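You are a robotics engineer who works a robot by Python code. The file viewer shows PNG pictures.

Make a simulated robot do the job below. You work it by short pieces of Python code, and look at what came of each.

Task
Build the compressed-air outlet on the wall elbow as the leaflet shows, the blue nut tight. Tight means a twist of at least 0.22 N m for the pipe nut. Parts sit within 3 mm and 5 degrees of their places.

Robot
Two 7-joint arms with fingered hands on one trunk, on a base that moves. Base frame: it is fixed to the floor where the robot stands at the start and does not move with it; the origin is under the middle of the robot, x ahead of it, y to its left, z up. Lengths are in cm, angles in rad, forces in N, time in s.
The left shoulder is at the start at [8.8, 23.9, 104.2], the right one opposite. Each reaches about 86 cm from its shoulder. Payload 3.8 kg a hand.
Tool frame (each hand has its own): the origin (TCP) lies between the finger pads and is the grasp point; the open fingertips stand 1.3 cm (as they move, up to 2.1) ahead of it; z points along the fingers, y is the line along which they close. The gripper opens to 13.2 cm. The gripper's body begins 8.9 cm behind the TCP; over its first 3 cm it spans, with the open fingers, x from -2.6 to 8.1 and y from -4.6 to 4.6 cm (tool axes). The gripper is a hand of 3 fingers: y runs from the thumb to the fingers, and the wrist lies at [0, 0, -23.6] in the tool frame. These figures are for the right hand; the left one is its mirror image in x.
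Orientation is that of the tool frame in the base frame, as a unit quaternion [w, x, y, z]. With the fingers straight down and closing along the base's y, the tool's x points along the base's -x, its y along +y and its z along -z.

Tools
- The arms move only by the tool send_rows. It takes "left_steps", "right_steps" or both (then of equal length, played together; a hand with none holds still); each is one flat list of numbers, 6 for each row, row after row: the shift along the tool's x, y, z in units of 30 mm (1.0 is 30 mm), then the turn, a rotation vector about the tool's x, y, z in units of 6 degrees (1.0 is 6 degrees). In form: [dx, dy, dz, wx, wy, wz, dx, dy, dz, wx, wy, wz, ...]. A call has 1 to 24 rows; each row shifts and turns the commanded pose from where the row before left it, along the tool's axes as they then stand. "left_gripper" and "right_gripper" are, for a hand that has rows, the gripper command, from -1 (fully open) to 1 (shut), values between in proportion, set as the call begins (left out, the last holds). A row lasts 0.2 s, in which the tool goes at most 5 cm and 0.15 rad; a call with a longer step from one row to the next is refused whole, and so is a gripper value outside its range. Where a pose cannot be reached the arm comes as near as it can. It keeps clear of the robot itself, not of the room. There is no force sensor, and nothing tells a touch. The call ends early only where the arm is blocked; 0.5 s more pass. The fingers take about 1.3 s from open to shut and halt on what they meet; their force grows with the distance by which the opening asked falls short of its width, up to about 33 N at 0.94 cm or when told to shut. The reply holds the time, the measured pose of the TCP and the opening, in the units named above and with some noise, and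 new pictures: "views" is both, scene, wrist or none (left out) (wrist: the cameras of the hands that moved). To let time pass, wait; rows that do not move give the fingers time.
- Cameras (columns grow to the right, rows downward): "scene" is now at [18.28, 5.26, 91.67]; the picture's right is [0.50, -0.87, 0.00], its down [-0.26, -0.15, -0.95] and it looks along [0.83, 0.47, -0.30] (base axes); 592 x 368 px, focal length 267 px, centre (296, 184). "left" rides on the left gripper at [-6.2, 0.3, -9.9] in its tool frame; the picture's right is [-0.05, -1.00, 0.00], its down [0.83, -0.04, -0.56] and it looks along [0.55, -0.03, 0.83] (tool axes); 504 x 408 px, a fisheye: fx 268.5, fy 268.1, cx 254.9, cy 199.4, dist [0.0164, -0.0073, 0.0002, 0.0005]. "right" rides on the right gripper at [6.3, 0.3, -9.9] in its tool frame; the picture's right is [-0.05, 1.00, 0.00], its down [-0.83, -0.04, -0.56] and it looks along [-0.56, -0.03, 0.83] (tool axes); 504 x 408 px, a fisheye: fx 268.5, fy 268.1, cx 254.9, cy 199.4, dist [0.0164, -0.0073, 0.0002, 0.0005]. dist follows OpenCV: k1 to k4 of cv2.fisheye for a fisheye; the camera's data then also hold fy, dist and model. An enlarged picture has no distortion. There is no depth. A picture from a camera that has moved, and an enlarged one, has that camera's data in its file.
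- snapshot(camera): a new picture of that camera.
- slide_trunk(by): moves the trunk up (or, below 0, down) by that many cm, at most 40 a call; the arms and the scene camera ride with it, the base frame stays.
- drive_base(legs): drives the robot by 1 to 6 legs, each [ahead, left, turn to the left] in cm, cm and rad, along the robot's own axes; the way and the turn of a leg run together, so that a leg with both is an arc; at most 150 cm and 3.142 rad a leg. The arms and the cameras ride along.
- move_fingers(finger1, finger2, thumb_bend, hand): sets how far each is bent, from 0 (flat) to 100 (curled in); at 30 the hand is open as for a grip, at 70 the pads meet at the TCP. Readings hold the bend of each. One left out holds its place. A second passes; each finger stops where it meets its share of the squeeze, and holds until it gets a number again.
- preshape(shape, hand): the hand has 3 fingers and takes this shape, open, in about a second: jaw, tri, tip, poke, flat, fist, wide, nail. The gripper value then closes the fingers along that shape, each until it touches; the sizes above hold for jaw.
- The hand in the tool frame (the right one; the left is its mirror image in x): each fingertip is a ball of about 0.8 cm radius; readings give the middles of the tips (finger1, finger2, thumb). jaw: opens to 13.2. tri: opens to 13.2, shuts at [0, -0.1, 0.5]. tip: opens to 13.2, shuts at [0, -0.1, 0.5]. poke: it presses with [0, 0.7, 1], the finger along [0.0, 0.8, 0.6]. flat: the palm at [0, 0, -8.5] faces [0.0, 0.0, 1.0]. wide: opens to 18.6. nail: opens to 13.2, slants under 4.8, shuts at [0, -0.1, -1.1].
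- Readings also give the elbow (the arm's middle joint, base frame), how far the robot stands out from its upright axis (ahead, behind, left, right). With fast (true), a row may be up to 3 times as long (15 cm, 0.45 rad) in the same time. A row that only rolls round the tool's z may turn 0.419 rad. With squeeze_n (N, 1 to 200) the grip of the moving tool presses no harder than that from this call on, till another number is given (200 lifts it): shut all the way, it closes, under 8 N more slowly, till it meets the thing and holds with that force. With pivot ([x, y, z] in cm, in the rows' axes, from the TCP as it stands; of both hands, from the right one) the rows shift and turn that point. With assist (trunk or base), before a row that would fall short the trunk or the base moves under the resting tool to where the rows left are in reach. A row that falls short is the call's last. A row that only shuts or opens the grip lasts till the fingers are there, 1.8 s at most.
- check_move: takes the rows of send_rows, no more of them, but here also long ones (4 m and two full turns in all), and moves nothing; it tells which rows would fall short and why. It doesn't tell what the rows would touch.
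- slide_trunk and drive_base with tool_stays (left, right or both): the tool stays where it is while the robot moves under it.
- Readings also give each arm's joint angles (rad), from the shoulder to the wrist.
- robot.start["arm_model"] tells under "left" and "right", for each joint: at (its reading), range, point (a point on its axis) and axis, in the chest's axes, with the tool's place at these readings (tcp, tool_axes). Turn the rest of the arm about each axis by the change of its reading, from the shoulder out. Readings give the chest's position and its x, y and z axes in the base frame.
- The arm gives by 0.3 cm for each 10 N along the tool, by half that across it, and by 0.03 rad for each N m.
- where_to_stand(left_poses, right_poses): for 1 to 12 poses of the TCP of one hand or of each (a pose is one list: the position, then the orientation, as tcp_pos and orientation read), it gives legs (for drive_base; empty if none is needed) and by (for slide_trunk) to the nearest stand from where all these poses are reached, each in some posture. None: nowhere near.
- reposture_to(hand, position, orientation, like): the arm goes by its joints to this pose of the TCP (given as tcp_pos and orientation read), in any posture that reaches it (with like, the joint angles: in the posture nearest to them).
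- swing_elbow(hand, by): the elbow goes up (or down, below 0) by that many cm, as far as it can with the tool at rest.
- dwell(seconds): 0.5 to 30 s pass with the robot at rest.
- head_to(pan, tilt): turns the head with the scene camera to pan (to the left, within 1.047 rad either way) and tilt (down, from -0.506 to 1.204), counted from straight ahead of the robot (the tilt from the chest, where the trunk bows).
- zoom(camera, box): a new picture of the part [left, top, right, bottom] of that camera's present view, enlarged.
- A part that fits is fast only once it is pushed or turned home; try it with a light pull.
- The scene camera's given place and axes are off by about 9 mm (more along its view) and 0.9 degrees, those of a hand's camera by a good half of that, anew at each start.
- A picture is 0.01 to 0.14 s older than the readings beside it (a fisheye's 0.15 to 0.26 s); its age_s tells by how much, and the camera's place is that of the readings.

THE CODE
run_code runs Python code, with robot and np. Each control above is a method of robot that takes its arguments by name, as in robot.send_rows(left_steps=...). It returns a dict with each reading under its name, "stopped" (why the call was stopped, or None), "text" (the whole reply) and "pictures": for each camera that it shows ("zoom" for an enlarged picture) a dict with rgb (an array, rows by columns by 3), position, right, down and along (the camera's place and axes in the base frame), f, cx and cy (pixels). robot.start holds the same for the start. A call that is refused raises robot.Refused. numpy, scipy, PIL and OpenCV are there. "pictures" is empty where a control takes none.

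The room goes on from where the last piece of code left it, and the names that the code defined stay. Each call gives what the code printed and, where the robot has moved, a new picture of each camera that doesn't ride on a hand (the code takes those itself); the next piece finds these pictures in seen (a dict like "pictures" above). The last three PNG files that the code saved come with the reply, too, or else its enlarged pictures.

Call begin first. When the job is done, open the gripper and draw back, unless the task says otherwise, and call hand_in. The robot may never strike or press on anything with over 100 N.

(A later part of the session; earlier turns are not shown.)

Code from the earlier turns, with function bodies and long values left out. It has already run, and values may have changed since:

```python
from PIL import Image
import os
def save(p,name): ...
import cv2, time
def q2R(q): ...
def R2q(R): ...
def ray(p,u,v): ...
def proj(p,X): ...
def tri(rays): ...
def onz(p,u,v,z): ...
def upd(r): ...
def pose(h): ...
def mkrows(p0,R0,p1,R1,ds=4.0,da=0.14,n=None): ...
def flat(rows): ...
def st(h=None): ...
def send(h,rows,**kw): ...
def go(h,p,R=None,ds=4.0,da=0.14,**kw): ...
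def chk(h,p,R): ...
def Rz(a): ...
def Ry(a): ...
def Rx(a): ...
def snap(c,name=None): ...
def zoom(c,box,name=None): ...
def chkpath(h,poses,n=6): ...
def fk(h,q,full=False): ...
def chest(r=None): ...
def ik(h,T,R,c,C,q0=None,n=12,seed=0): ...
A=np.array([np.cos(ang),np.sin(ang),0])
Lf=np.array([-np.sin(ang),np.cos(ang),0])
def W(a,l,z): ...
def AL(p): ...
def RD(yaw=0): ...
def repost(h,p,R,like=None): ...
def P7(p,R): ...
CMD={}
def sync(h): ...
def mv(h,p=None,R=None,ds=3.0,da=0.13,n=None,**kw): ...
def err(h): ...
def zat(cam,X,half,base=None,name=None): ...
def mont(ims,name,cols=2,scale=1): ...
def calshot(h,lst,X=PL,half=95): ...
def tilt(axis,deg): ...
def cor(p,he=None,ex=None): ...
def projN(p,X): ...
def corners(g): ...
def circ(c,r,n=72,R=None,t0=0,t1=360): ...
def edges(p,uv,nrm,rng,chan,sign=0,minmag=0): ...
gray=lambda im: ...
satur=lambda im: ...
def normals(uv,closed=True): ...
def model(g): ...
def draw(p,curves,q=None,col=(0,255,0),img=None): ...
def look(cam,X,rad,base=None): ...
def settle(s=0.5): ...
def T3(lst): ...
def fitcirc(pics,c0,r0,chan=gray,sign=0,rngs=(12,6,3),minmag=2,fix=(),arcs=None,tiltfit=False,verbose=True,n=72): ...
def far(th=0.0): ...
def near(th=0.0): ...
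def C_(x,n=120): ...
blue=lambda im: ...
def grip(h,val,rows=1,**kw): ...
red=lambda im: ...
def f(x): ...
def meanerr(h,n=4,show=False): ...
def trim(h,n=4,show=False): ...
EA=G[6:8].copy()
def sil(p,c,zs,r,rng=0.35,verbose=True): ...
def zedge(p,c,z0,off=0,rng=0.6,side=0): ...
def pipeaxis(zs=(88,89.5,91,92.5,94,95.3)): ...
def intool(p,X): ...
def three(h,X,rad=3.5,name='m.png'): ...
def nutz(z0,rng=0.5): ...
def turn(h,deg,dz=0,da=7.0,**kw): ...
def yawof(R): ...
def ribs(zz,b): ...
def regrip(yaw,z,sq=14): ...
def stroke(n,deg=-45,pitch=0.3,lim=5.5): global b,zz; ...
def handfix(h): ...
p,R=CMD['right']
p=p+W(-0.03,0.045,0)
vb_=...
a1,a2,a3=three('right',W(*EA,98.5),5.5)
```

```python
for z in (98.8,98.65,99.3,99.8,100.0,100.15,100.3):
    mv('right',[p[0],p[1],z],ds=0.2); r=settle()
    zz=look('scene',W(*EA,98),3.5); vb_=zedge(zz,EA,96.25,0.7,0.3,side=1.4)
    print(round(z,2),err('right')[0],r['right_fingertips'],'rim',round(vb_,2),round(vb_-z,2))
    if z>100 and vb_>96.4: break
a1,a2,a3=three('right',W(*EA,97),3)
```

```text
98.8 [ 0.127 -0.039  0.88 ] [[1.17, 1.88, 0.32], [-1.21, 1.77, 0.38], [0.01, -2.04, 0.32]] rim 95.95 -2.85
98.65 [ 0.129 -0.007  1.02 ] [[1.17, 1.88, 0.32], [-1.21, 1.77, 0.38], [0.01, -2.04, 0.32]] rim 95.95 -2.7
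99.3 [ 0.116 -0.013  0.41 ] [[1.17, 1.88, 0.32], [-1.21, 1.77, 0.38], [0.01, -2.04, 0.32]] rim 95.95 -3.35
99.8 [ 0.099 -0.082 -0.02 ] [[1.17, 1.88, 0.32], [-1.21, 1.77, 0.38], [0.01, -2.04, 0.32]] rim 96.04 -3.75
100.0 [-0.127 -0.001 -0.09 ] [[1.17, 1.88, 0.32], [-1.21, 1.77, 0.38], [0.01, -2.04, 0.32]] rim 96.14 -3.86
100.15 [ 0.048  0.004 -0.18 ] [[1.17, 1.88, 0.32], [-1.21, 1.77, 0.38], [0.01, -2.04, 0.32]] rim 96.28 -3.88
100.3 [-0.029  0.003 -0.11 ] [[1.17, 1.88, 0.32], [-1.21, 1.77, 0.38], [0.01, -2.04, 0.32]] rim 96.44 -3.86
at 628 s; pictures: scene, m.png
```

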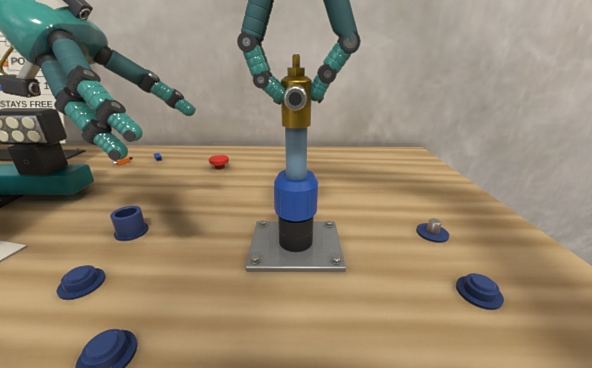

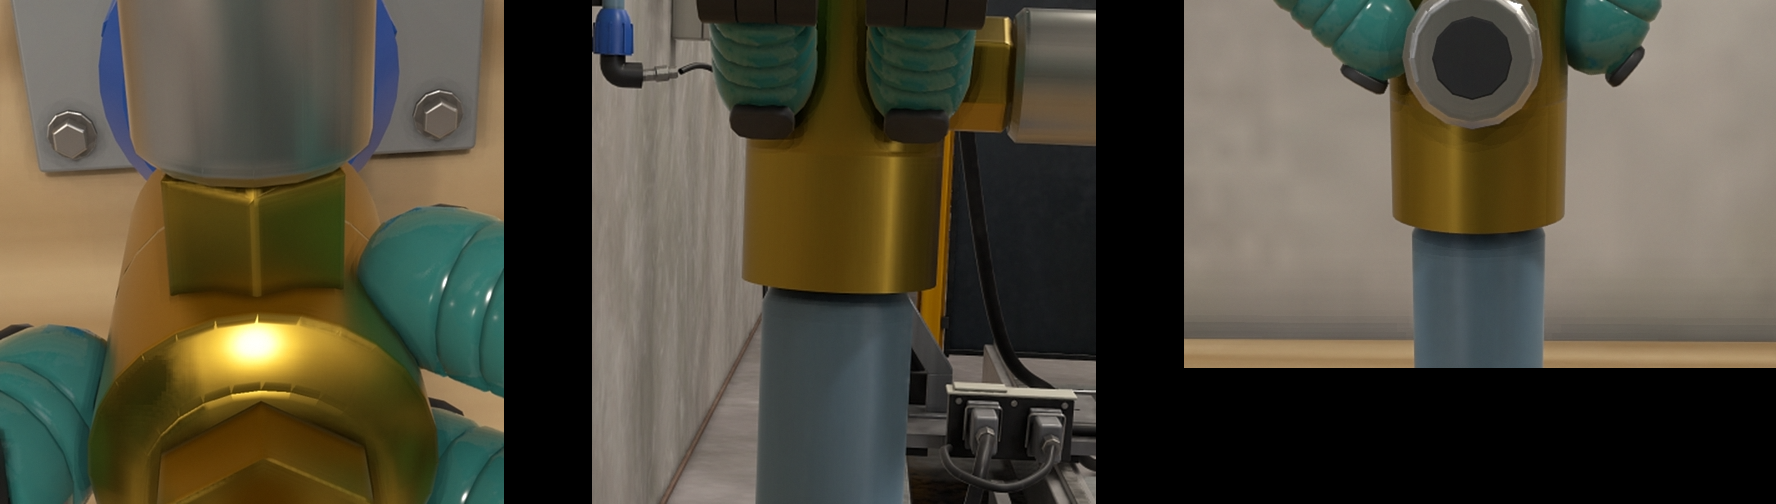

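```python
for z in (100.0,99.7,99.3,98.9,98.6,98.35,99.2,99.65):
    mv('right',[p[0],p[1],z],ds=0.2); r=settle()
    zz=look('scene',W(*EA,98),3.5); vb_=zedge(zz,EA,95.9,0.7,0.5,side=1.4)
    print(round(z,2),err('right')[0],r['right_fingertips'],'rim',round(vb_,2),round(vb_-z,2),'nut',round(nutz(85.8,0.25)[0],2))
a1,a2,a3=three('right',W(*EA,94),6)
```

```text
100.0 [ 0.007  0.01  -0.07 ] [[1.17, 1.88, 0.32], [-1.21, 1.77, 0.38], [0.01, -2.04, 0.32]] rim 96.16 -3.84 nut 85.81
99.7 [ 0.012 -0.057 -0.06 ] [[1.17, 1.88, 0.32], [-1.21, 1.77, 0.38], [0.01, -2.04, 0.32]] rim 95.88 -3.83 nut 85.8
99.3 [-0.043  0.019  0.52 ] [[1.17, 1.88, 0.32], [-1.21, 1.77, 0.38], [0.01, -2.04, 0.32]] rim 95.86 -3.44 nut 85.81
98.9 [-0.014  0.04   0.89 ] [[1.17, 1.88, 0.32], [-1.21, 1.77, 0.38], [-0.02, -1.83, 0.27]] rim 95.86 -3.05 nut 85.8
98.6 [0.085 0.043 1.02 ] [[1.17, 1.88, 0.32], [-1.21, 1.77, 0.38], [-0.02, -1.83, 0.27]] rim 95.86 -2.73 nut 85.8
98.35 [0.107 0.045 1.24 ] [[1.17, 1.88, 0.32], [-1.21, 1.77, 0.38], [-0.02, -1.83, 0.27]] rim 95.87 -2.48 nut 85.8
99.2 [ 0.094 -0.015  0.46 ] [[1.17, 1.88, 0.32], [-1.21, 1.77, 0.38], [-0.02, -1.83, 0.27]] rim 95.88 -3.32 nut 85.81
99.65 [0.142 0.052 0.13 ] [[1.17, 1.88, 0.32], [-1.21, 1.77, 0.38], [-0.02, -1.83, 0.27]] rim 95.96 -3.69 nut 85.8
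at 638 s; pictures: scene, m.png
```

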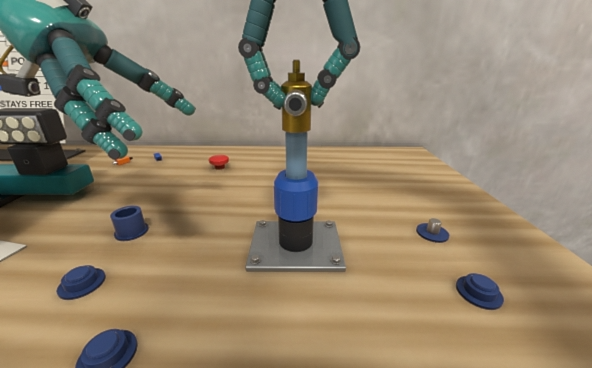

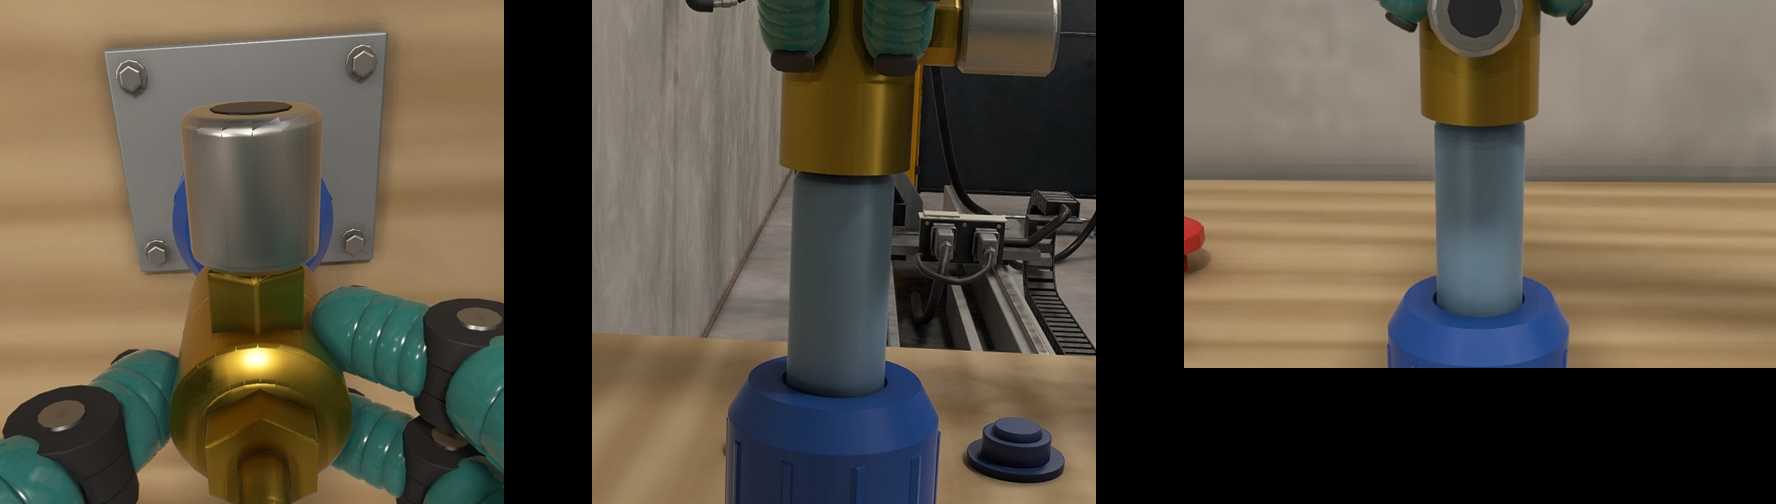

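```python
mv('right',[p[0],p[1],99.45],ds=0.2); settle()
grip('right',1.0,squeeze_n=8); grip('right',0.35); grip('right',0.0); settle()
mv('right',[p[0],p[1],108],ds=1.5); settle()
a1=look('right',W(*EA,95),7.5); a2=look('left',W(*EA,94),11); a3=look('scene',W(*EA,93),12)
zz=look('scene',W(*EA,98),3.5); print('rim',zedge(zz,EA,95.9,0.7,0.5,side=1.4))
ax=lambda z,d: np.array([W(EA[0]-s,EA[1]+d,z) for s in np.linspace(0,5,60)])
mont([draw(a1,[ax(99.35,0),ax(99.35,1.05),ax(99.35,-1.05),C_(np.r_[EA,100.8,1.58])]),a2['rgb'][::-1,::-1],a3],'m.png',3)
```

```text
rim 95.9
at 645 s; pictures: scene, m.png
```

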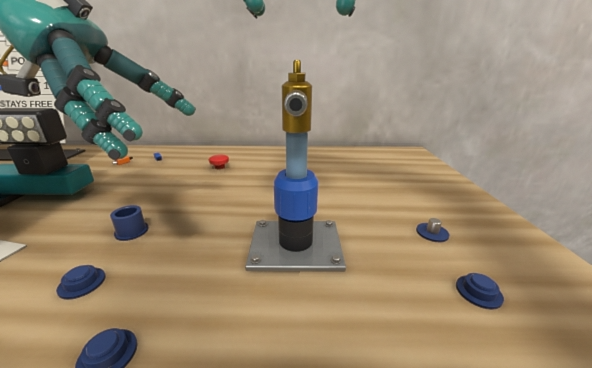

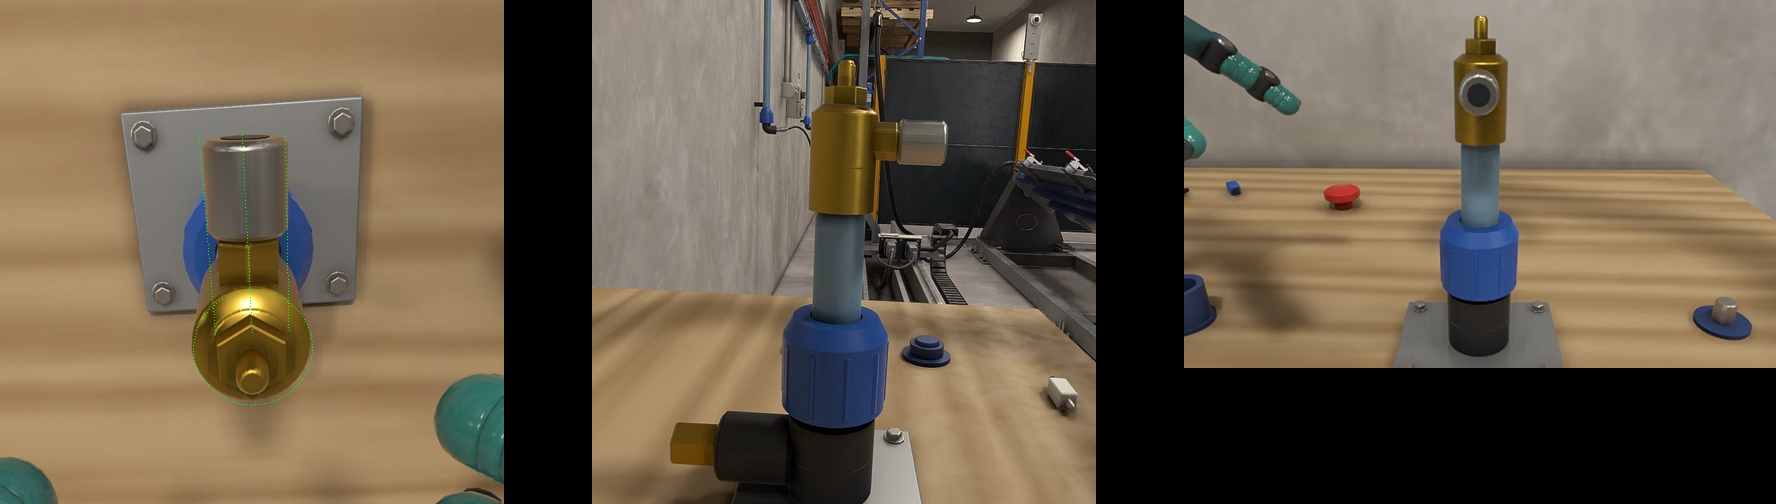

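```python
mv('right',W(58,-4,114),RD(0)); mv('right',W(50,-16,118),RD(0))
mv('left',W(60,26,106),RD(45)); mv('left',W(50,34,120),RD(0))
r=upd(robot.slide_trunk(by=-5.5)); print(r['stopped'],AL(r['chest position']))
t0=r['t']; r=upd(robot.drive_base(legs=[[2,1,0],[0,0,-0.42]])); print(r['stopped'],r['robot x, y, heading'],AL(r['chest position']),r['t']-t0)
sync('left');sync('right'); print(AL(CMD['left'][0]),AL(CMD['right'][0]))
r=upd(robot.head_to(pan=0.55,tilt=0.3)); s=r['pictures']['scene']; s['cam']='scene'
print(chkpath('left',[(W(75,24,108),RD(0)),(W(91,25,92),RD(0)),(W(92,25,82),RD(0))]))
```

```text
None [ 17.165   8.01  110.38 ]
None [11.29, 13.99, -0.04] [ 18.98    7.857 110.26 ] 2.2000000000000455
[ 59.281  17.897 114.55 ] [ 39.074 -27.789 112.48 ]
every row is in reach
left fingertips at the last pose, as now bent (base frame): [[74.2, 65.2, 81.5], [72.0, 64.3, 81.5], [78.7, 50.8, 81.6]]
at 656 s; pictures: scene
```

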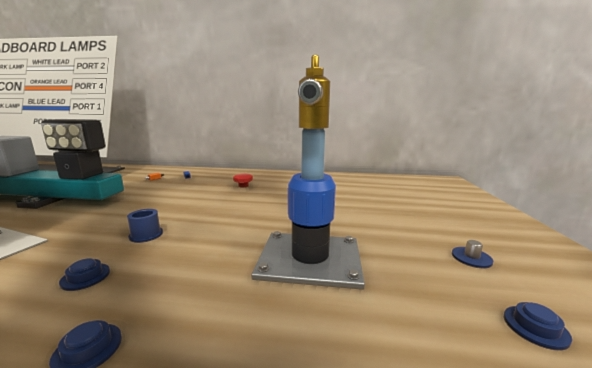

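```python
X=AL(onz(cor(s),243,177,82.0)); print(X)
mv('left',W(75,25,108),RD(0)); mv('left',W(88,25,94),RD(0)); settle()
b_=snap('left','l.png'); b_['cam']='left'
s=snap('scene'); s['cam']='scene'; st('left')
```

```text
[92.664 25.948 82.   ]
left [72.23, 56.34, 93.83] [0.0, -0.19, 0.982, 0.003] gap 13.15 j [1.787, 1.34, -1.236, 1.115, -1.463, 1.646, -0.951] elb [42.61, 60.22, 115.18]
at 661 s; pictures: scene, l.png
```

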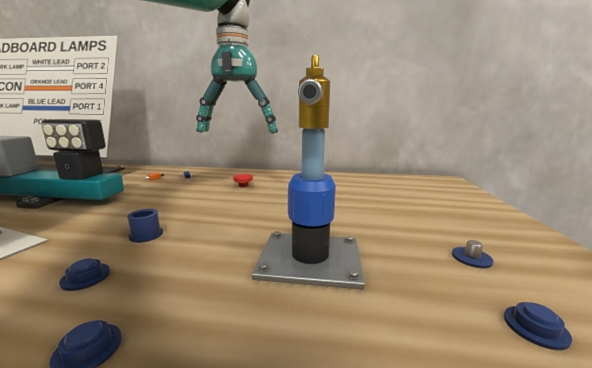

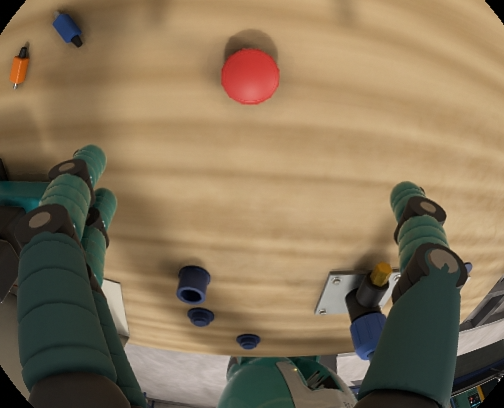

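```python
X=T3([(b_,(250,76)),(s,(243,177))]); print(X); X=X[0]
z0=look('left',W(*X),3.5); zs_=look('scene',W(X[0],X[1],81.2),3)
rd=lambda im:(im[...,0]-1.6*im[...,1])/(im.sum(2)+20)*300
x=fitcirc([z0],np.r_[X[:2],82.0],2.3,rd,-1,fix=('z',),rngs=(20,8,3))
mv('left',W(x[0]-1,x[1],88),RD(-60)); settle(); z1=look('left',W(*x[:3]),3.5)
x=fitcirc([z0,z1],x[:3],x[3],rd,-1,rngs=(20,8,3))
cv=[C_(x),C_(np.r_[x[:2],80,1.1])]
mont([draw(z0,cv),draw(z1,cv),draw(zs_,cv)],'m.png',3); RED=x.copy(); st('left')
```

```text
(array([91.447, 25.42 , 82.341]), [0.12, 0.12])
circle [91.35  25.293 82.     2.239  0.     0.   ] n 63 res 0.41
circle [91.403 25.285 82.524  2.193  0.     0.   ] n 132 res 0.78
left [74.49, 57.48, 88.05] [-0.001, 0.326, 0.945, 0.0] gap 13.15 j [1.719, 1.25, -1.271, 0.963, -1.471, 1.541, -2.086] elb [44.8, 58.72, 112.14]
at 663 s; pictures: scene, m.png
```

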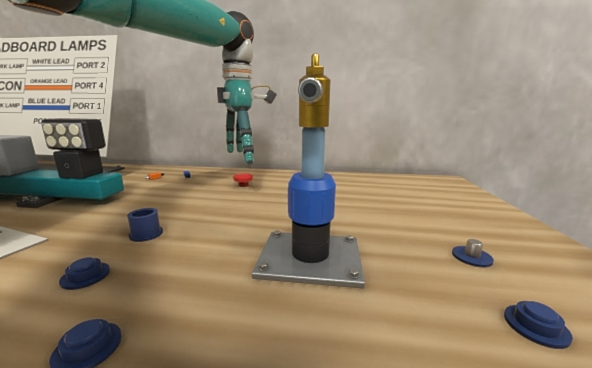

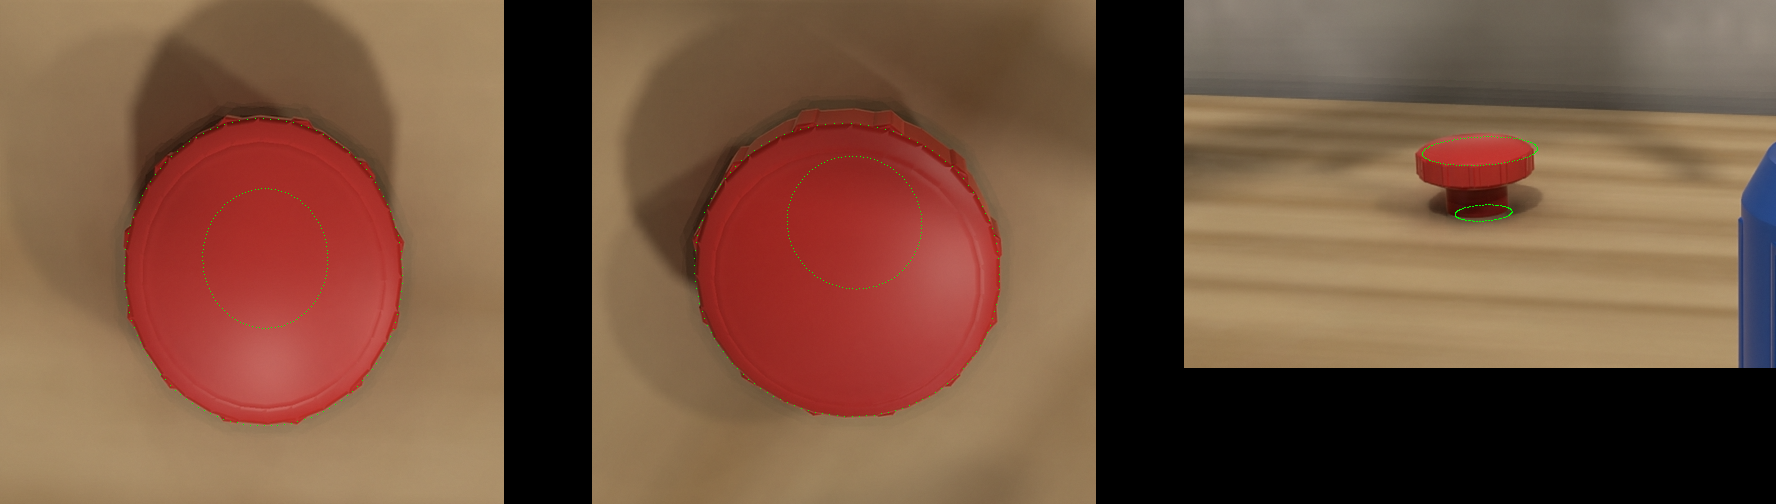

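```python
c=RED[:2]+[0,0.2]
print('hub bottom',zedge(zs_,c,80.0,1.12,0.4),'rim low',zedge(zs_,c,81.5,2.2,0.35),'rim top',zedge(zs_,c,82.4,2.2,0.35),'far top',zedge(zs_,c,82.6,-1.9,0.35))
im=cv2.resize(zs_['rgb'][110:240,210:380],None,fx=4,fy=4,interpolation=cv2.INTER_CUBIC)
R=RD(0); grip('left',-0.05); mv('left',W(*RED[:2],86)-0.08*R[:,1],R); settle(); trim('left',4)
mv('left',W(*RED[:2],82.45)-0.08*R[:,1],R,ds=1); settle()
a1=look('left',W(*RED[:2],82),4.5); a3=look('scene',W(*RED[:2],82),3)
x=fitcirc([a1],RED[:3],2.2,rd,-1,fix=('r',),arcs=far(-0.2),rngs=(15,8,3)); print(intool(a1,W(*x[:3])),err('left'))
mont([im,a1,a3],'m.png',3)
```

```text
hub bottom 80.125 rim low 81.55 rim top 82.47500000000001 far top 82.74499999999999
trimmed [ 0.078  0.055  0.02   0.     0.    -0.003]
circle [91.409 25.282 82.55   2.2    0.     0.   ] n 41 res 0.26
[-0.033  0.128 -0.14 ] (array([-0.027, -0.051, -0.04 ]), array([ 0.   ,  0.   , -0.005]))
at 675 s; pictures: scene
```

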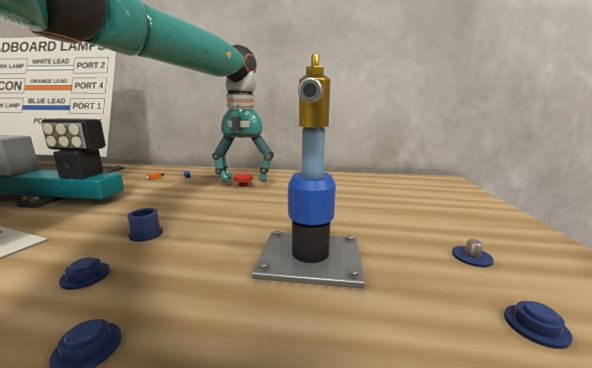

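```python
p,R=CMD['left']; p=p+W(0.02,0.04,0.1); mv('left',p)
grip('left',0.18); r=grip('left',1.0,squeeze_n=7); r=settle(); print(r['left_finger_gap'],r['left_fingertips'],err('left'))
r=grip('left',1.0,squeeze_n=12); 
mv('left',p+[0,0,1.5],ds=0.4); mv('left',p+[0,0,5],ds=1); r=settle(); print(r['left_finger_gap'],r['left_fingertips'],err('left'))
a1=look('left',W(*RED[:2],87),4.5); a3=look('scene',W(*RED[:2],86.5),3)
mont([a1,a3],'m.png',2)
```

```text
3.67 [[-1.26, 2.69, 0.53], [1.23, 2.7, 0.65], [-0.02, -2.8, 0.43]] (array([-0.052, -0.024, -0.04 ]), array([ 0.   ,  0.   , -0.003]))
3.63 [[-1.26, 2.69, 0.53], [1.19, 2.77, 0.53], [0.02, -2.62, 0.46]] (array([-0.074, -0.026, -0.14 ]), array([ 0.   ,  0.   , -0.003]))
at 682 s; pictures: scene, m.png
```

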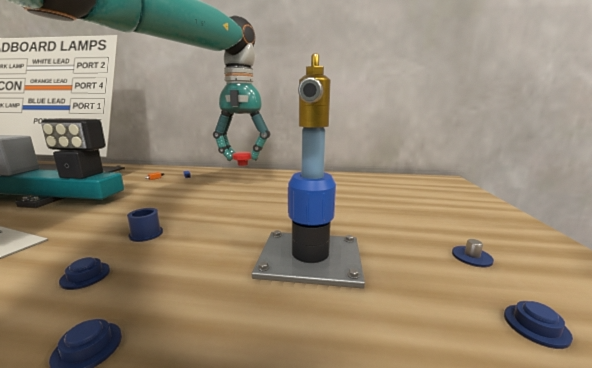

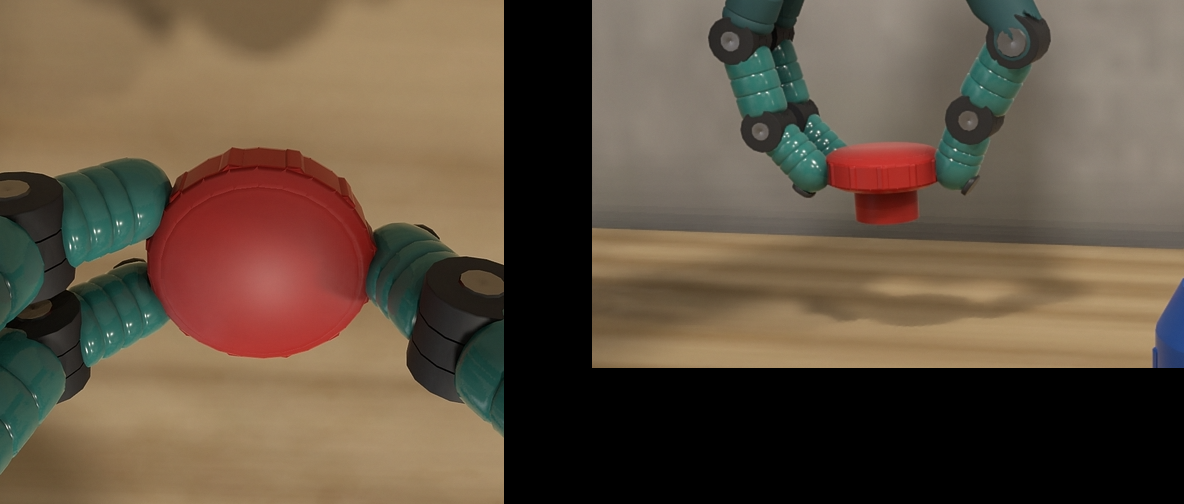

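```python
mv('left',W(86,25,100),ds=2.5); mv('left',W(72,21,111),ds=2.5)
r=upd(robot.slide_trunk(by=7.5)); print(r['stopped'],AL(r['chest position']))
r=upd(robot.drive_base(legs=[[0,0,0.425],[-2,-1,0]])); print(r['stopped'],r['robot x, y, heading'],AL(r['chest position']))
r=upd(robot.head_to(pan=0,tilt=0.25))
sync('left');sync('right'); print(AL(CMD['left'][0]),AL(CMD['right'][0]))
SIDE2=(W(62.8,-7,101),tilt(A,48)@RD(90))
print(chkpath('right',[(W(58,-12,110),RD(45)),SIDE2]))
print(chkpath('left',[(W(*EA,110),RD(0)),(W(*EA,104),RD(0))]))
```

```text
None [ 14.882   9.539 117.94 ]
None [9.54, 12.58, 0.383] [ 12.656   8.121 117.81 ]
[ 60.252  41.942 118.51 ] [ 50.119 -15.95  119.95 ]
every row is in reach
right fingertips at the last pose, as now bent (base frame): [[57.2, 15.2, 99.8], [56.6, 16.7, 101.6], [64.6, 19.0, 100.7]]
every row is in reach
left fingertips at the last pose, as now bent (base frame): [[55.5, 33.6, 103.5], [53.2, 32.8, 103.5], [56.3, 28.4, 103.6]]
at 692 s; pictures: scene
```

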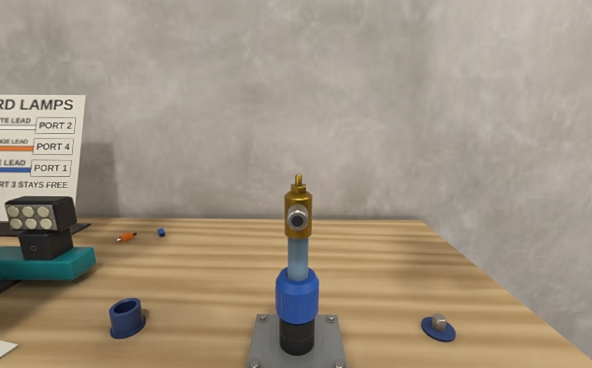

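```python
mv('right',W(58,-12,110),RD(45)); grip('right',-1); mv('right',*SIDE2)
R=RD(0); mv('left',W(*EA,111)-0.08*R[:,1],R,ds=2.5); settle(); trim('left',4)
mv('left',W(*EA,106.2)-0.08*R[:,1],R,ds=1); settle(1); print(err('left'))
a1,a2,a3=three('left',W(*EA,103.5),3.5)
for q in (a2,a3):
    sil(q,EA,[97,98,100.3],1.58,0.3); sil(q,EA,[102.2,102.5,102.7],.39,0.25); sil(q,EA,[103.9,104.2,104.5],1.15,0.35); sil(q,EA,[105.5,105.8],2.2,0.3)
```

```text
trimmed [-0.001  0.07   0.047  0.002 -0.     0.002]
(array([ 0.077, -0.058, -0.17 ]), array([ 0.002, -0.   ,  0.002]))
right a z97.0:-0.06(r1.59) z98.0:-0.01(r1.58) z100.3:+0.04(r1.59)
right a z102.2:+0.07(r0.35) z102.5:+0.14(r0.28) z102.7:+0.13(r0.27)
right a z103.9:+0.08(r1.19) z104.2:+0.08(r1.19) z104.5:+0.08(r1.20)
right a z105.5:+0.08(r2.22) z105.8:+0.09(r2.23)
scene l z97.0:+0.01(r1.62) z98.0:+0.02(r1.60) z100.3:+0.02(r1.58)
scene l z102.2:+0.02(r0.39) z102.5:+0.02(r0.39) z102.7:+0.02(r0.38)
scene l z103.9:+0.01(r1.18) z104.2:+0.01(r1.18) z104.5:+0.00(r1.18)
scene l z105.5:-0.16(r2.05) z105.8:+0.09(r2.31)
at 709 s; pictures: scene, m.png
```

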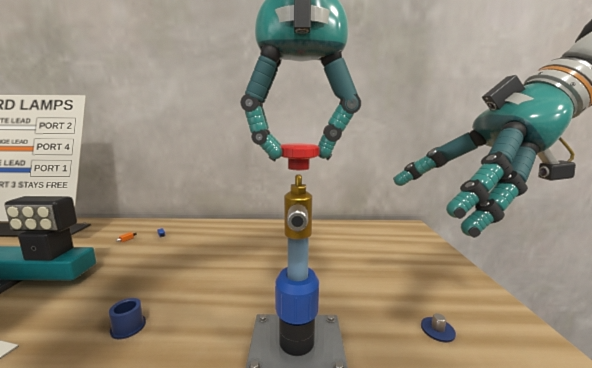

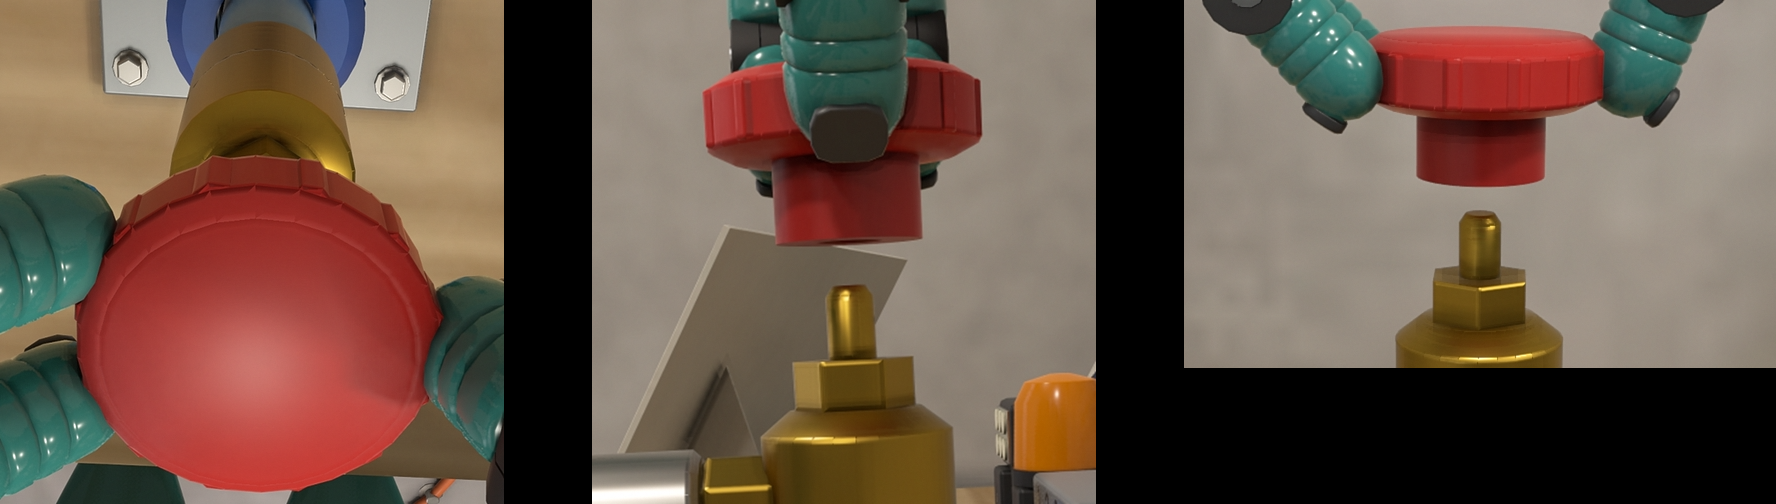

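```python
p,R=CMD['left']; hb=103.6
for z in np.arange(105.8,103.5,-0.2):
    mv('left',[p[0],p[1],z],ds=0.15); r=settle()
    zz=look('scene',W(*EA,103),3); hb=zedge(zz,EA,hb-0.2,0.7,0.35,side=0.95) if z<105.7 else zedge(zz,EA,103.2,0.7,0.3,side=0.95)
    print(round(z,2),err('left')[0],r['left_fingertips'],'hub',round(hb,2),round(hb-z,2))
    if err('left')[0][2]>0.3 or hb-z>-2.2: break
a1,a2,a3=three('left',W(*EA,103),3.5)
```

```text
105.8 [-0.018 -0.052 -0.1  ] [[-1.24, 2.55, 0.53], [1.19, 2.77, 0.53], [0.02, -2.62, 0.46]] hub 103.18 -2.61
105.6 [ 0.102 -0.101  0.03 ] [[-1.24, 2.55, 0.53], [1.19, 2.77, 0.53], [0.02, -2.62, 0.46]] hub 103.06 -2.53
105.4 [-0.12  -0.065 -0.13 ] [[-1.24, 2.55, 0.53], [1.19, 2.77, 0.53], [0.02, -2.62, 0.46]] hub 102.85 -2.55
105.2 [ 0.105  0.038 -0.05 ] [[-1.24, 2.55, 0.53], [1.19, 2.77, 0.53], [0.02, -2.62, 0.46]] hub 102.71 -2.49
105.0 [ 0.047 -0.132  0.04 ] [[-1.24, 2.55, 0.53], [1.19, 2.77, 0.53], [0.02, -2.62, 0.46]] hub 102.46 -2.53
104.8 [ 0.164 -0.029 -0.05 ] [[-1.24, 2.55, 0.53], [1.19, 2.77, 0.53], [0.02, -2.62, 0.46]] hub 102.22 -2.58
104.6 [ 0.039 -0.097 -0.14 ] [[-1.24, 2.55, 0.53], [1.19, 2.77, 0.53], [0.02, -2.62, 0.46]] hub 102.02 -2.58
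104.4 [ 0.054 -0.06  -0.17 ] [[-1.24, 2.55, 0.53], [1.19, 2.77, 0.53], [0.02, -2.62, 0.46]] hub 101.8 -2.59
104.2 [ 0.032 -0.062 -0.03 ] [[-1.24, 2.55, 0.53], [1.19, 2.77, 0.53], [0.02, -2.62, 0.46]] hub 101.76 -2.44
104.0 [ 0.049 -0.101  0.15 ] [[-1.2, 2.66, 0.52], [1.19, 2.77, 0.53], [0.02, -2.62, 0.46]] hub 101.78 -2.22
103.8 [ 0.073 -0.067  0.25 ] [[-1.2, 2.66, 0.52], [1.19, 2.77, 0.53], [0.02, -2.62, 0.46]] hub 101.8 -2.0
at 721 s; pictures: scene, m.png
```

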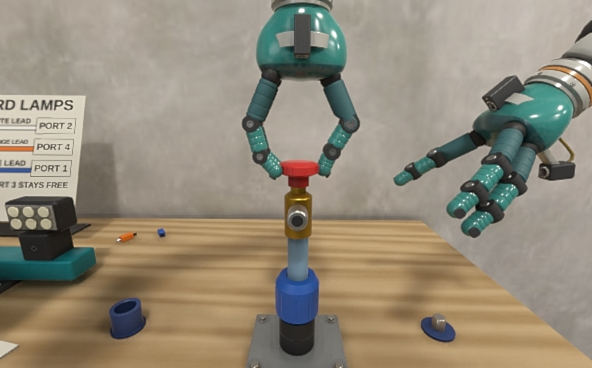

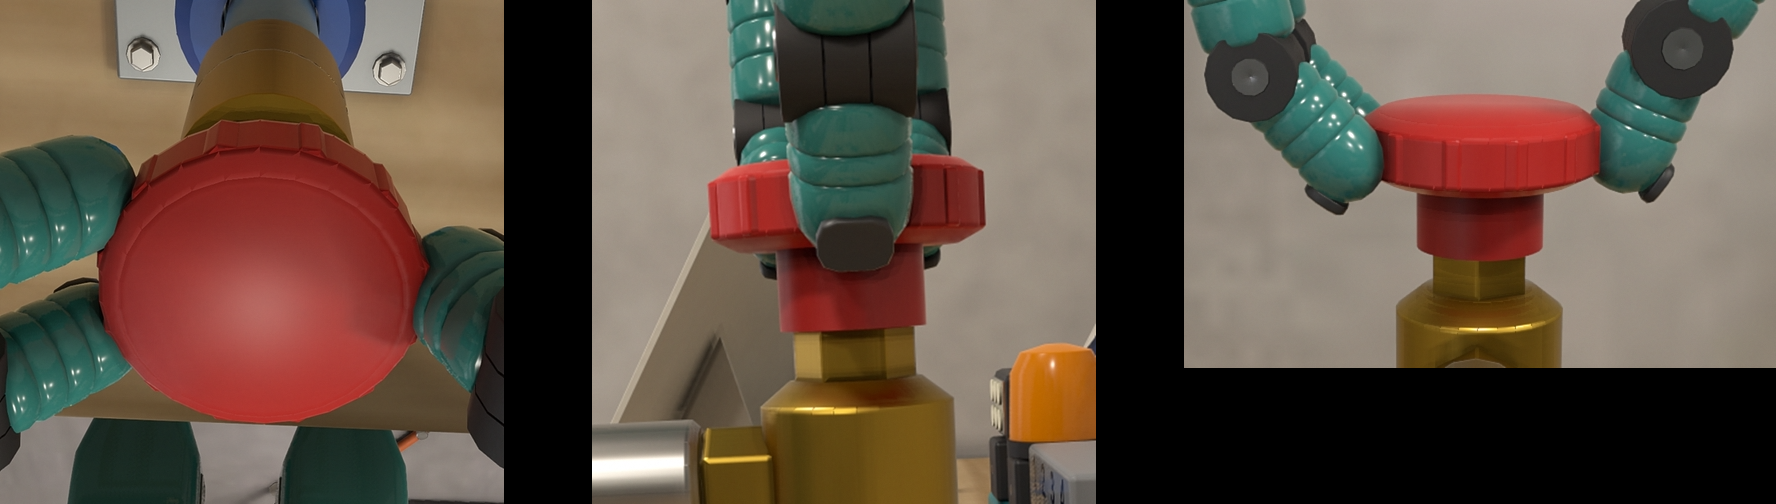

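```python
for z in (104.2,104.4,104.6):
    mv('left',[p[0],p[1],z],ds=0.15); r=settle()
    zz=look('scene',W(*EA,99),4.5)
    print(round(z,2),err('left')[0],'hub',round(zedge(zz,EA,101.9,0.7,0.35,side=0.95),2),'valve rim',round(zedge(zz,EA,95.95,0.7,0.4,side=1.4),2))
a1,a2,a3=three('left',W(*EA,101),4.5)
```

```text
104.2 [0.014 0.054 0.   ] hub 101.79 valve rim 95.88
104.4 [ 0.001  0.048 -0.15 ] hub 101.79 valve rim 95.94
104.6 [ 0.058 -0.051 -0.16 ] hub 101.96 valve rim 96.06
at 725 s; pictures: scene, m.png
```

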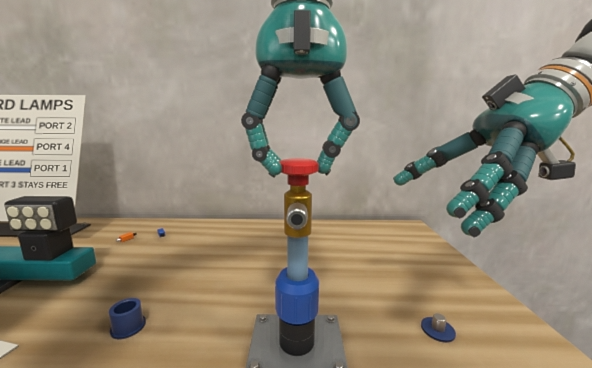

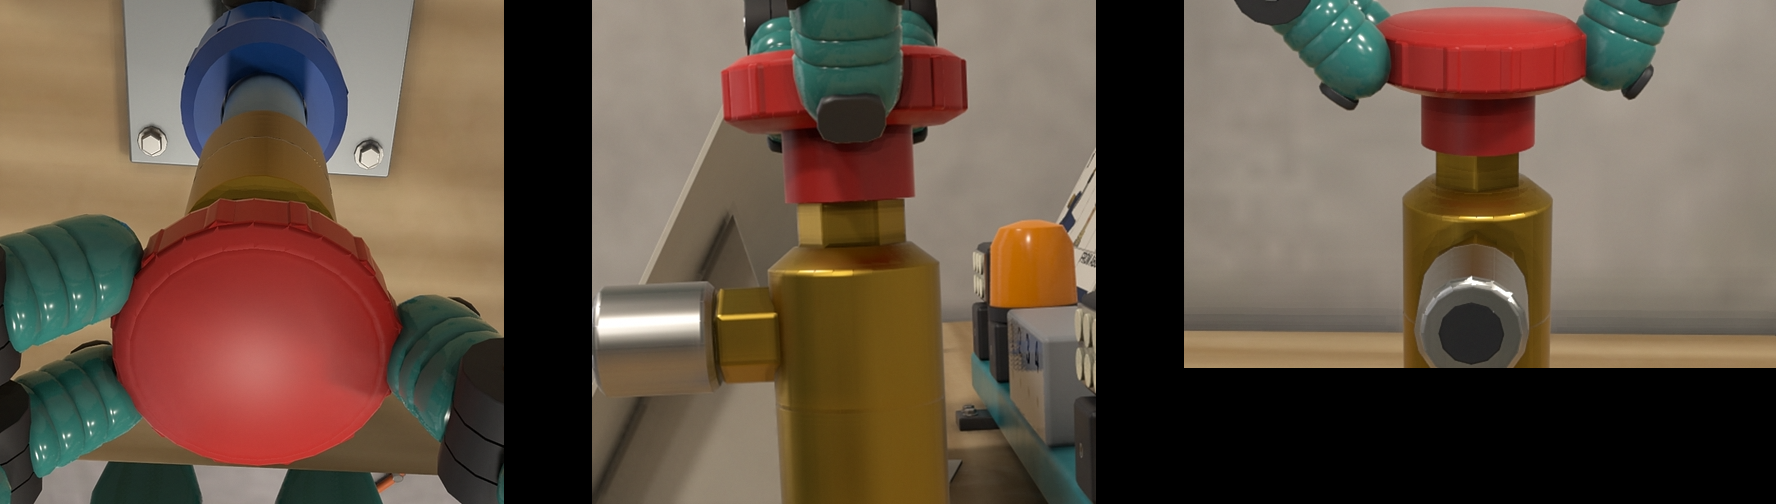

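```python
for z in (104.2,103.85,104.15):
    mv('left',[p[0],p[1],z],ds=0.15); r=settle(); print(err('left')[0])
grip('left',1.0,squeeze_n=5); grip('left',0.15); grip('left',-0.2); settle()
mv('left',[p[0],p[1],113],ds=1.5); settle()
zz=look('scene',W(*EA,99),4.5)
print('hub',round(zedge(zz,EA,101.9,0.7,0.35,side=0.95),2),'valve rim',round(zedge(zz,EA,95.95,0.7,0.4,side=1.4),2))
a1=look('left',W(*EA,98),7); a2=look('right',W(*EA,93),14); a3=look('scene',W(*EA,93),13)
mont([a1,a2['rgb'][::-1,::-1],a3],'m.png',3)
print(sorted(os.listdir('.'))[:40])
```

```text
[ 0.041 -0.065 -0.01 ]
[ 0.071 -0.153  0.32 ]
[ 0.087 -0.138  0.06 ]
hub 101.8 valve rim 95.95
['.link', '.mark', '.new', '.shown', 'cal.pkl', 'l.png', 'm.png', 'm2.png', 'now.json', 'pics', 'printed.txt', 'r.png', 'z1.png', 'z2.png', 'z3.png']
at 734 s; pictures: scene, m.png
```

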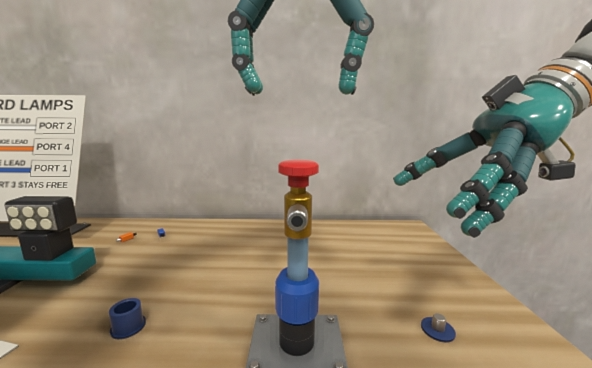

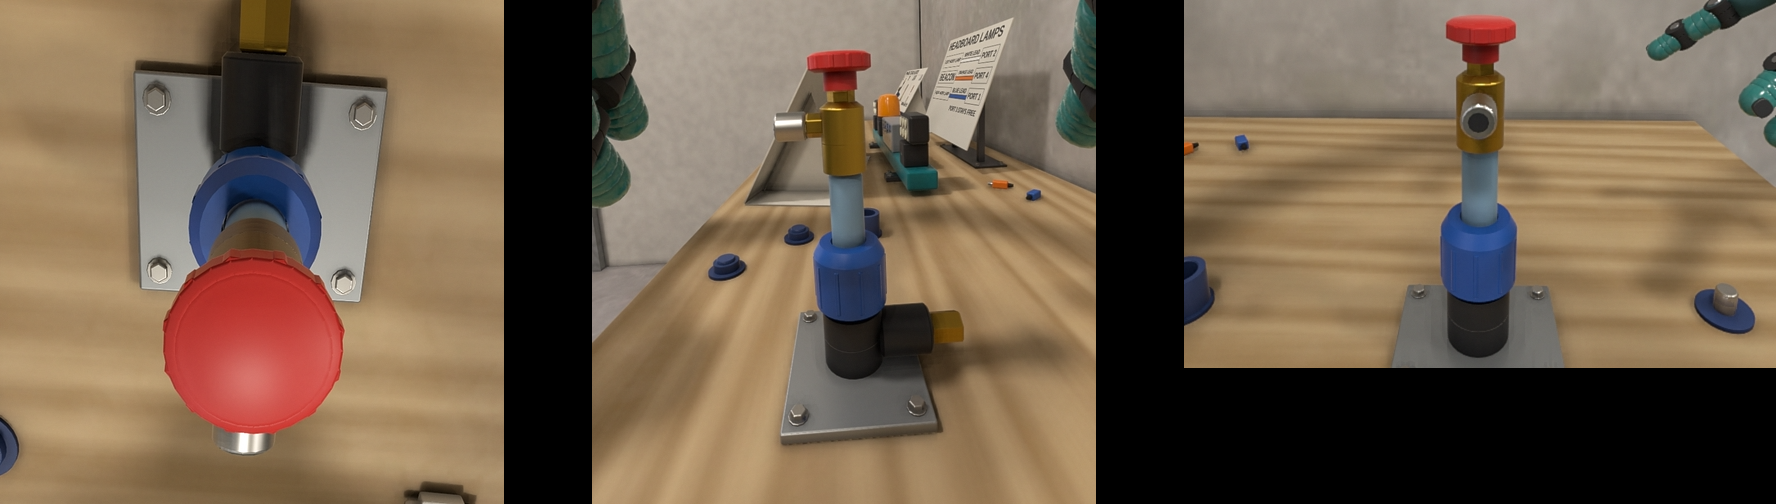

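```python
mv('right',W(56,-14,110),RD(45)); mv('right',W(46,-18,116),RD(0))
mv('left',W(55,26,116),RD(0))
for yaw in (150,180):
  for tl in (25,40):
    print(yaw,tl,chkpath('left',[(W(45,40,116),RD(70)),(W(36,52,114),RD(yaw)),(W(35,58,97),tilt(Lf,-tl)@RD(yaw))]).split('\n')[0])
```

```text
150 25 left hand would fall short: row 16, 17, 18 (row 16: joint 2 at its end (1 is at the shoulder); short by 1.8 cm and 0.052 rad; another posture of the arm reaches the last pose; with assist the robot looks for a place from which the rows are in reach)
150 40 left hand would fall short: row 15, 16, 17, 18 (row 15: joint 2 at its end (1 is at the shoulder); short by 2.0 cm and 0.07 rad; another posture of the arm reaches the last pose; with assist the robot looks for a place from which the rows are in reach)
180 25 left hand would fall short: row 16, 17, 18 (row 16: joint 2 at its end (1 is at the shoulder); short by 1.9 cm and 0.052 rad; another posture of the arm reaches the last pose; with assist the robot looks for a place from which the rows are in reach)
180 40 left hand would fall short: row 15, 16, 17, 18 (row 15: joint 2 at its end (1 is at the shoulder); short by 2.0 cm and 0.07 rad; another posture of the arm reaches the last pose; with assist the robot looks for a place from which the rows are in reach)
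at 740 s; pictures: scene
```

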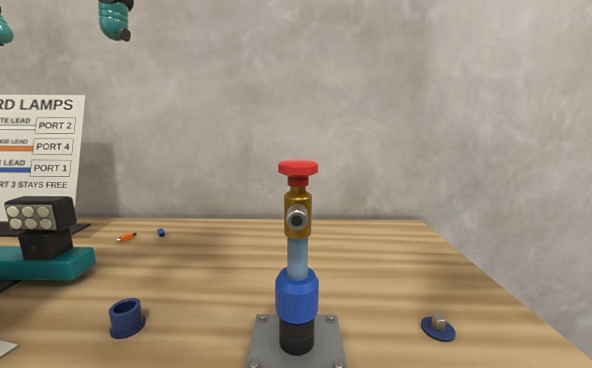

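```python
r=upd(robot.drive_base(legs=[[-14,0,0],[0,48,0]])); print(r['stopped'],r['robot x, y, heading'])
r=upd(robot.head_to(pan=0.1,tilt=0.6)); sync('left'); sync('right')
```

```text
None [-20.86, 52.18, 0.382]
at 747 s; pictures: scene
```

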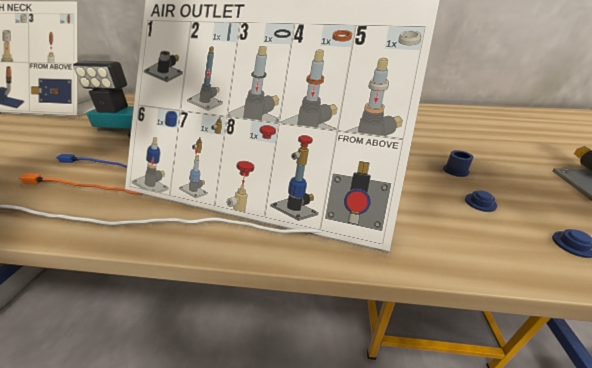

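```python
LA=zoom('scene',[252,128,351,190]); LB=zoom('scene',[248,168,347,230]); LC=zoom('scene',[228,130,378,224]); LD=zoom('scene',[157,42,263,110])
# stitch the two 6x zooms on one canvas
dx=LA['cx']-LB['cx']; dy=LA['cy']-LB['cy']; print(LA['f'],LB['f'],dx,dy)
Mx=np.float32([[1,0,dx],[0,1,dy]]); big=cv2.warpAffine(LB['rgb'],Mx,(592,620)); big[:360]=LA['rgb'][:360]
big2=cv2.resize(big[:, 60:460],None,fx=2,fy=2,interpolation=cv2.INTER_CUBIC); Image.fromarray(big2).save('z1.png'); save(LD,'z2.png')
```

```text
1586.5 1586.5 -23.700000000000045 237.39999999999998
at 747 s; pictures: z1.png, z2.png
```

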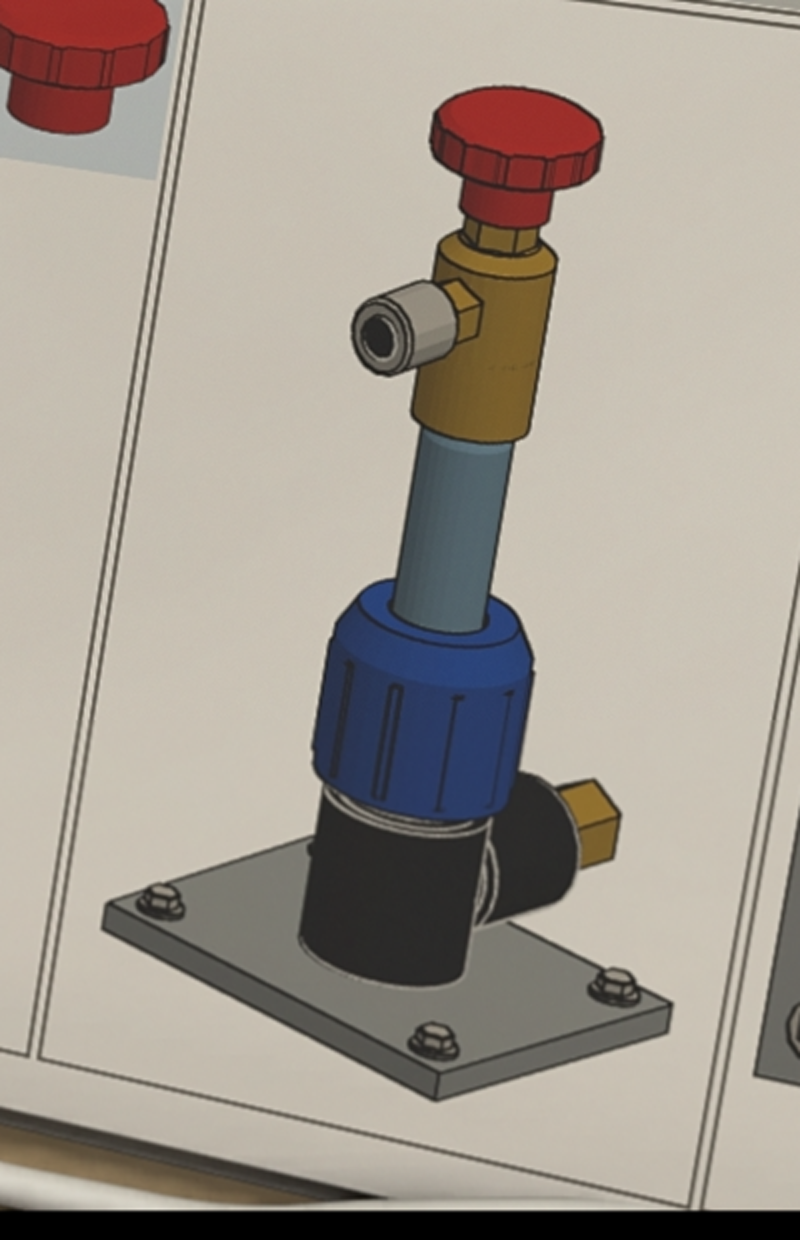

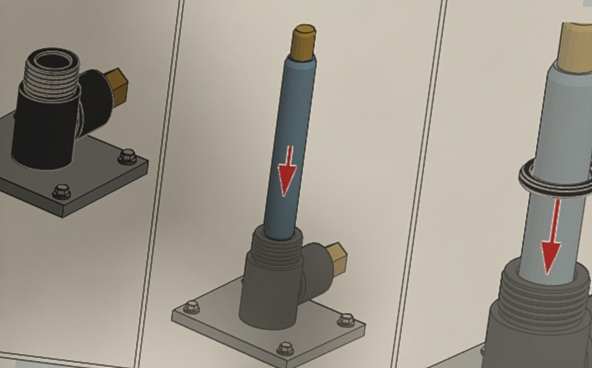

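```python
grip('left',-1); grip('right',-1)
r=upd(robot.drive_base(legs=[[0,-48,0]])); print(r['stopped'],r['robot x, y, heading'])
r=upd(robot.head_to(pan=0,tilt=0.35)); settle(3); sync('left'); sync('right')
zz=look('scene',W(*EA,99),5); z2=look('scene',W(*EA,92.5),13)
print('cam',AL(cor(zz)['position']))
sil(zz,EA,[96.4,97],1.58,0.3); sil(z2,EA,[82,83],2.28,0.3); sil(z2,EA,[92,94],1.24,0.3)
print('outlet face'); x=fitcirc if 0 else None
q=cor(zz); th=np.linspace(0,2*np.pi,80)
face=lambda d: W(EA[0]-4.93,EA[1]+d,99.35)+0.58*(np.outer(np.cos(th),Lf)+np.outer(np.sin(th),[0,0,1]))
print('hub',round(zedge(zz,EA,101.9,0.7,0.35,side=0.95),2),'valve rim',round(zedge(zz,EA,95.95,0.7,0.4,side=1.4),2),'nut',round(nutz(85.8,0.3)[0],2))
mont([draw(zz,[face(0),C_(np.r_[EA,95.9,1.58])]),z2],'m.png',2); st()
```

```text
None [-3.43, 8.7, 0.38]
cam [ 19.896   8.553 107.85 ]
scene l z96.4:+0.07(r1.58) z97.0:+0.06(r1.58)
scene l z82.0:+0.20(r2.27) z83.0:+0.20(r2.26)
scene l z92.0:+0.11(r1.21) z94.0:+0.10(r1.22)
outlet face
hub 101.8 valve rim 95.96 nut 85.86
left [28.07, 40.29, 115.9] [0.0, -0.191, 0.982, 0.002] gap 13.18 j [1.888, 1.162, -1.152, 1.801, -1.161, 1.81, -0.436] elb [5.32, 57.79, 131.26]
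right [36.02, -4.04, 116.05] [-0.002, -0.189, 0.982, 0.0] gap 13.22 j [1.798, 1.529, -1.014, 2.126, 2.122, -1.822, -0.463] elb [31.54, -32.08, 130.63]
at 757 s; pictures: scene, m.png
```

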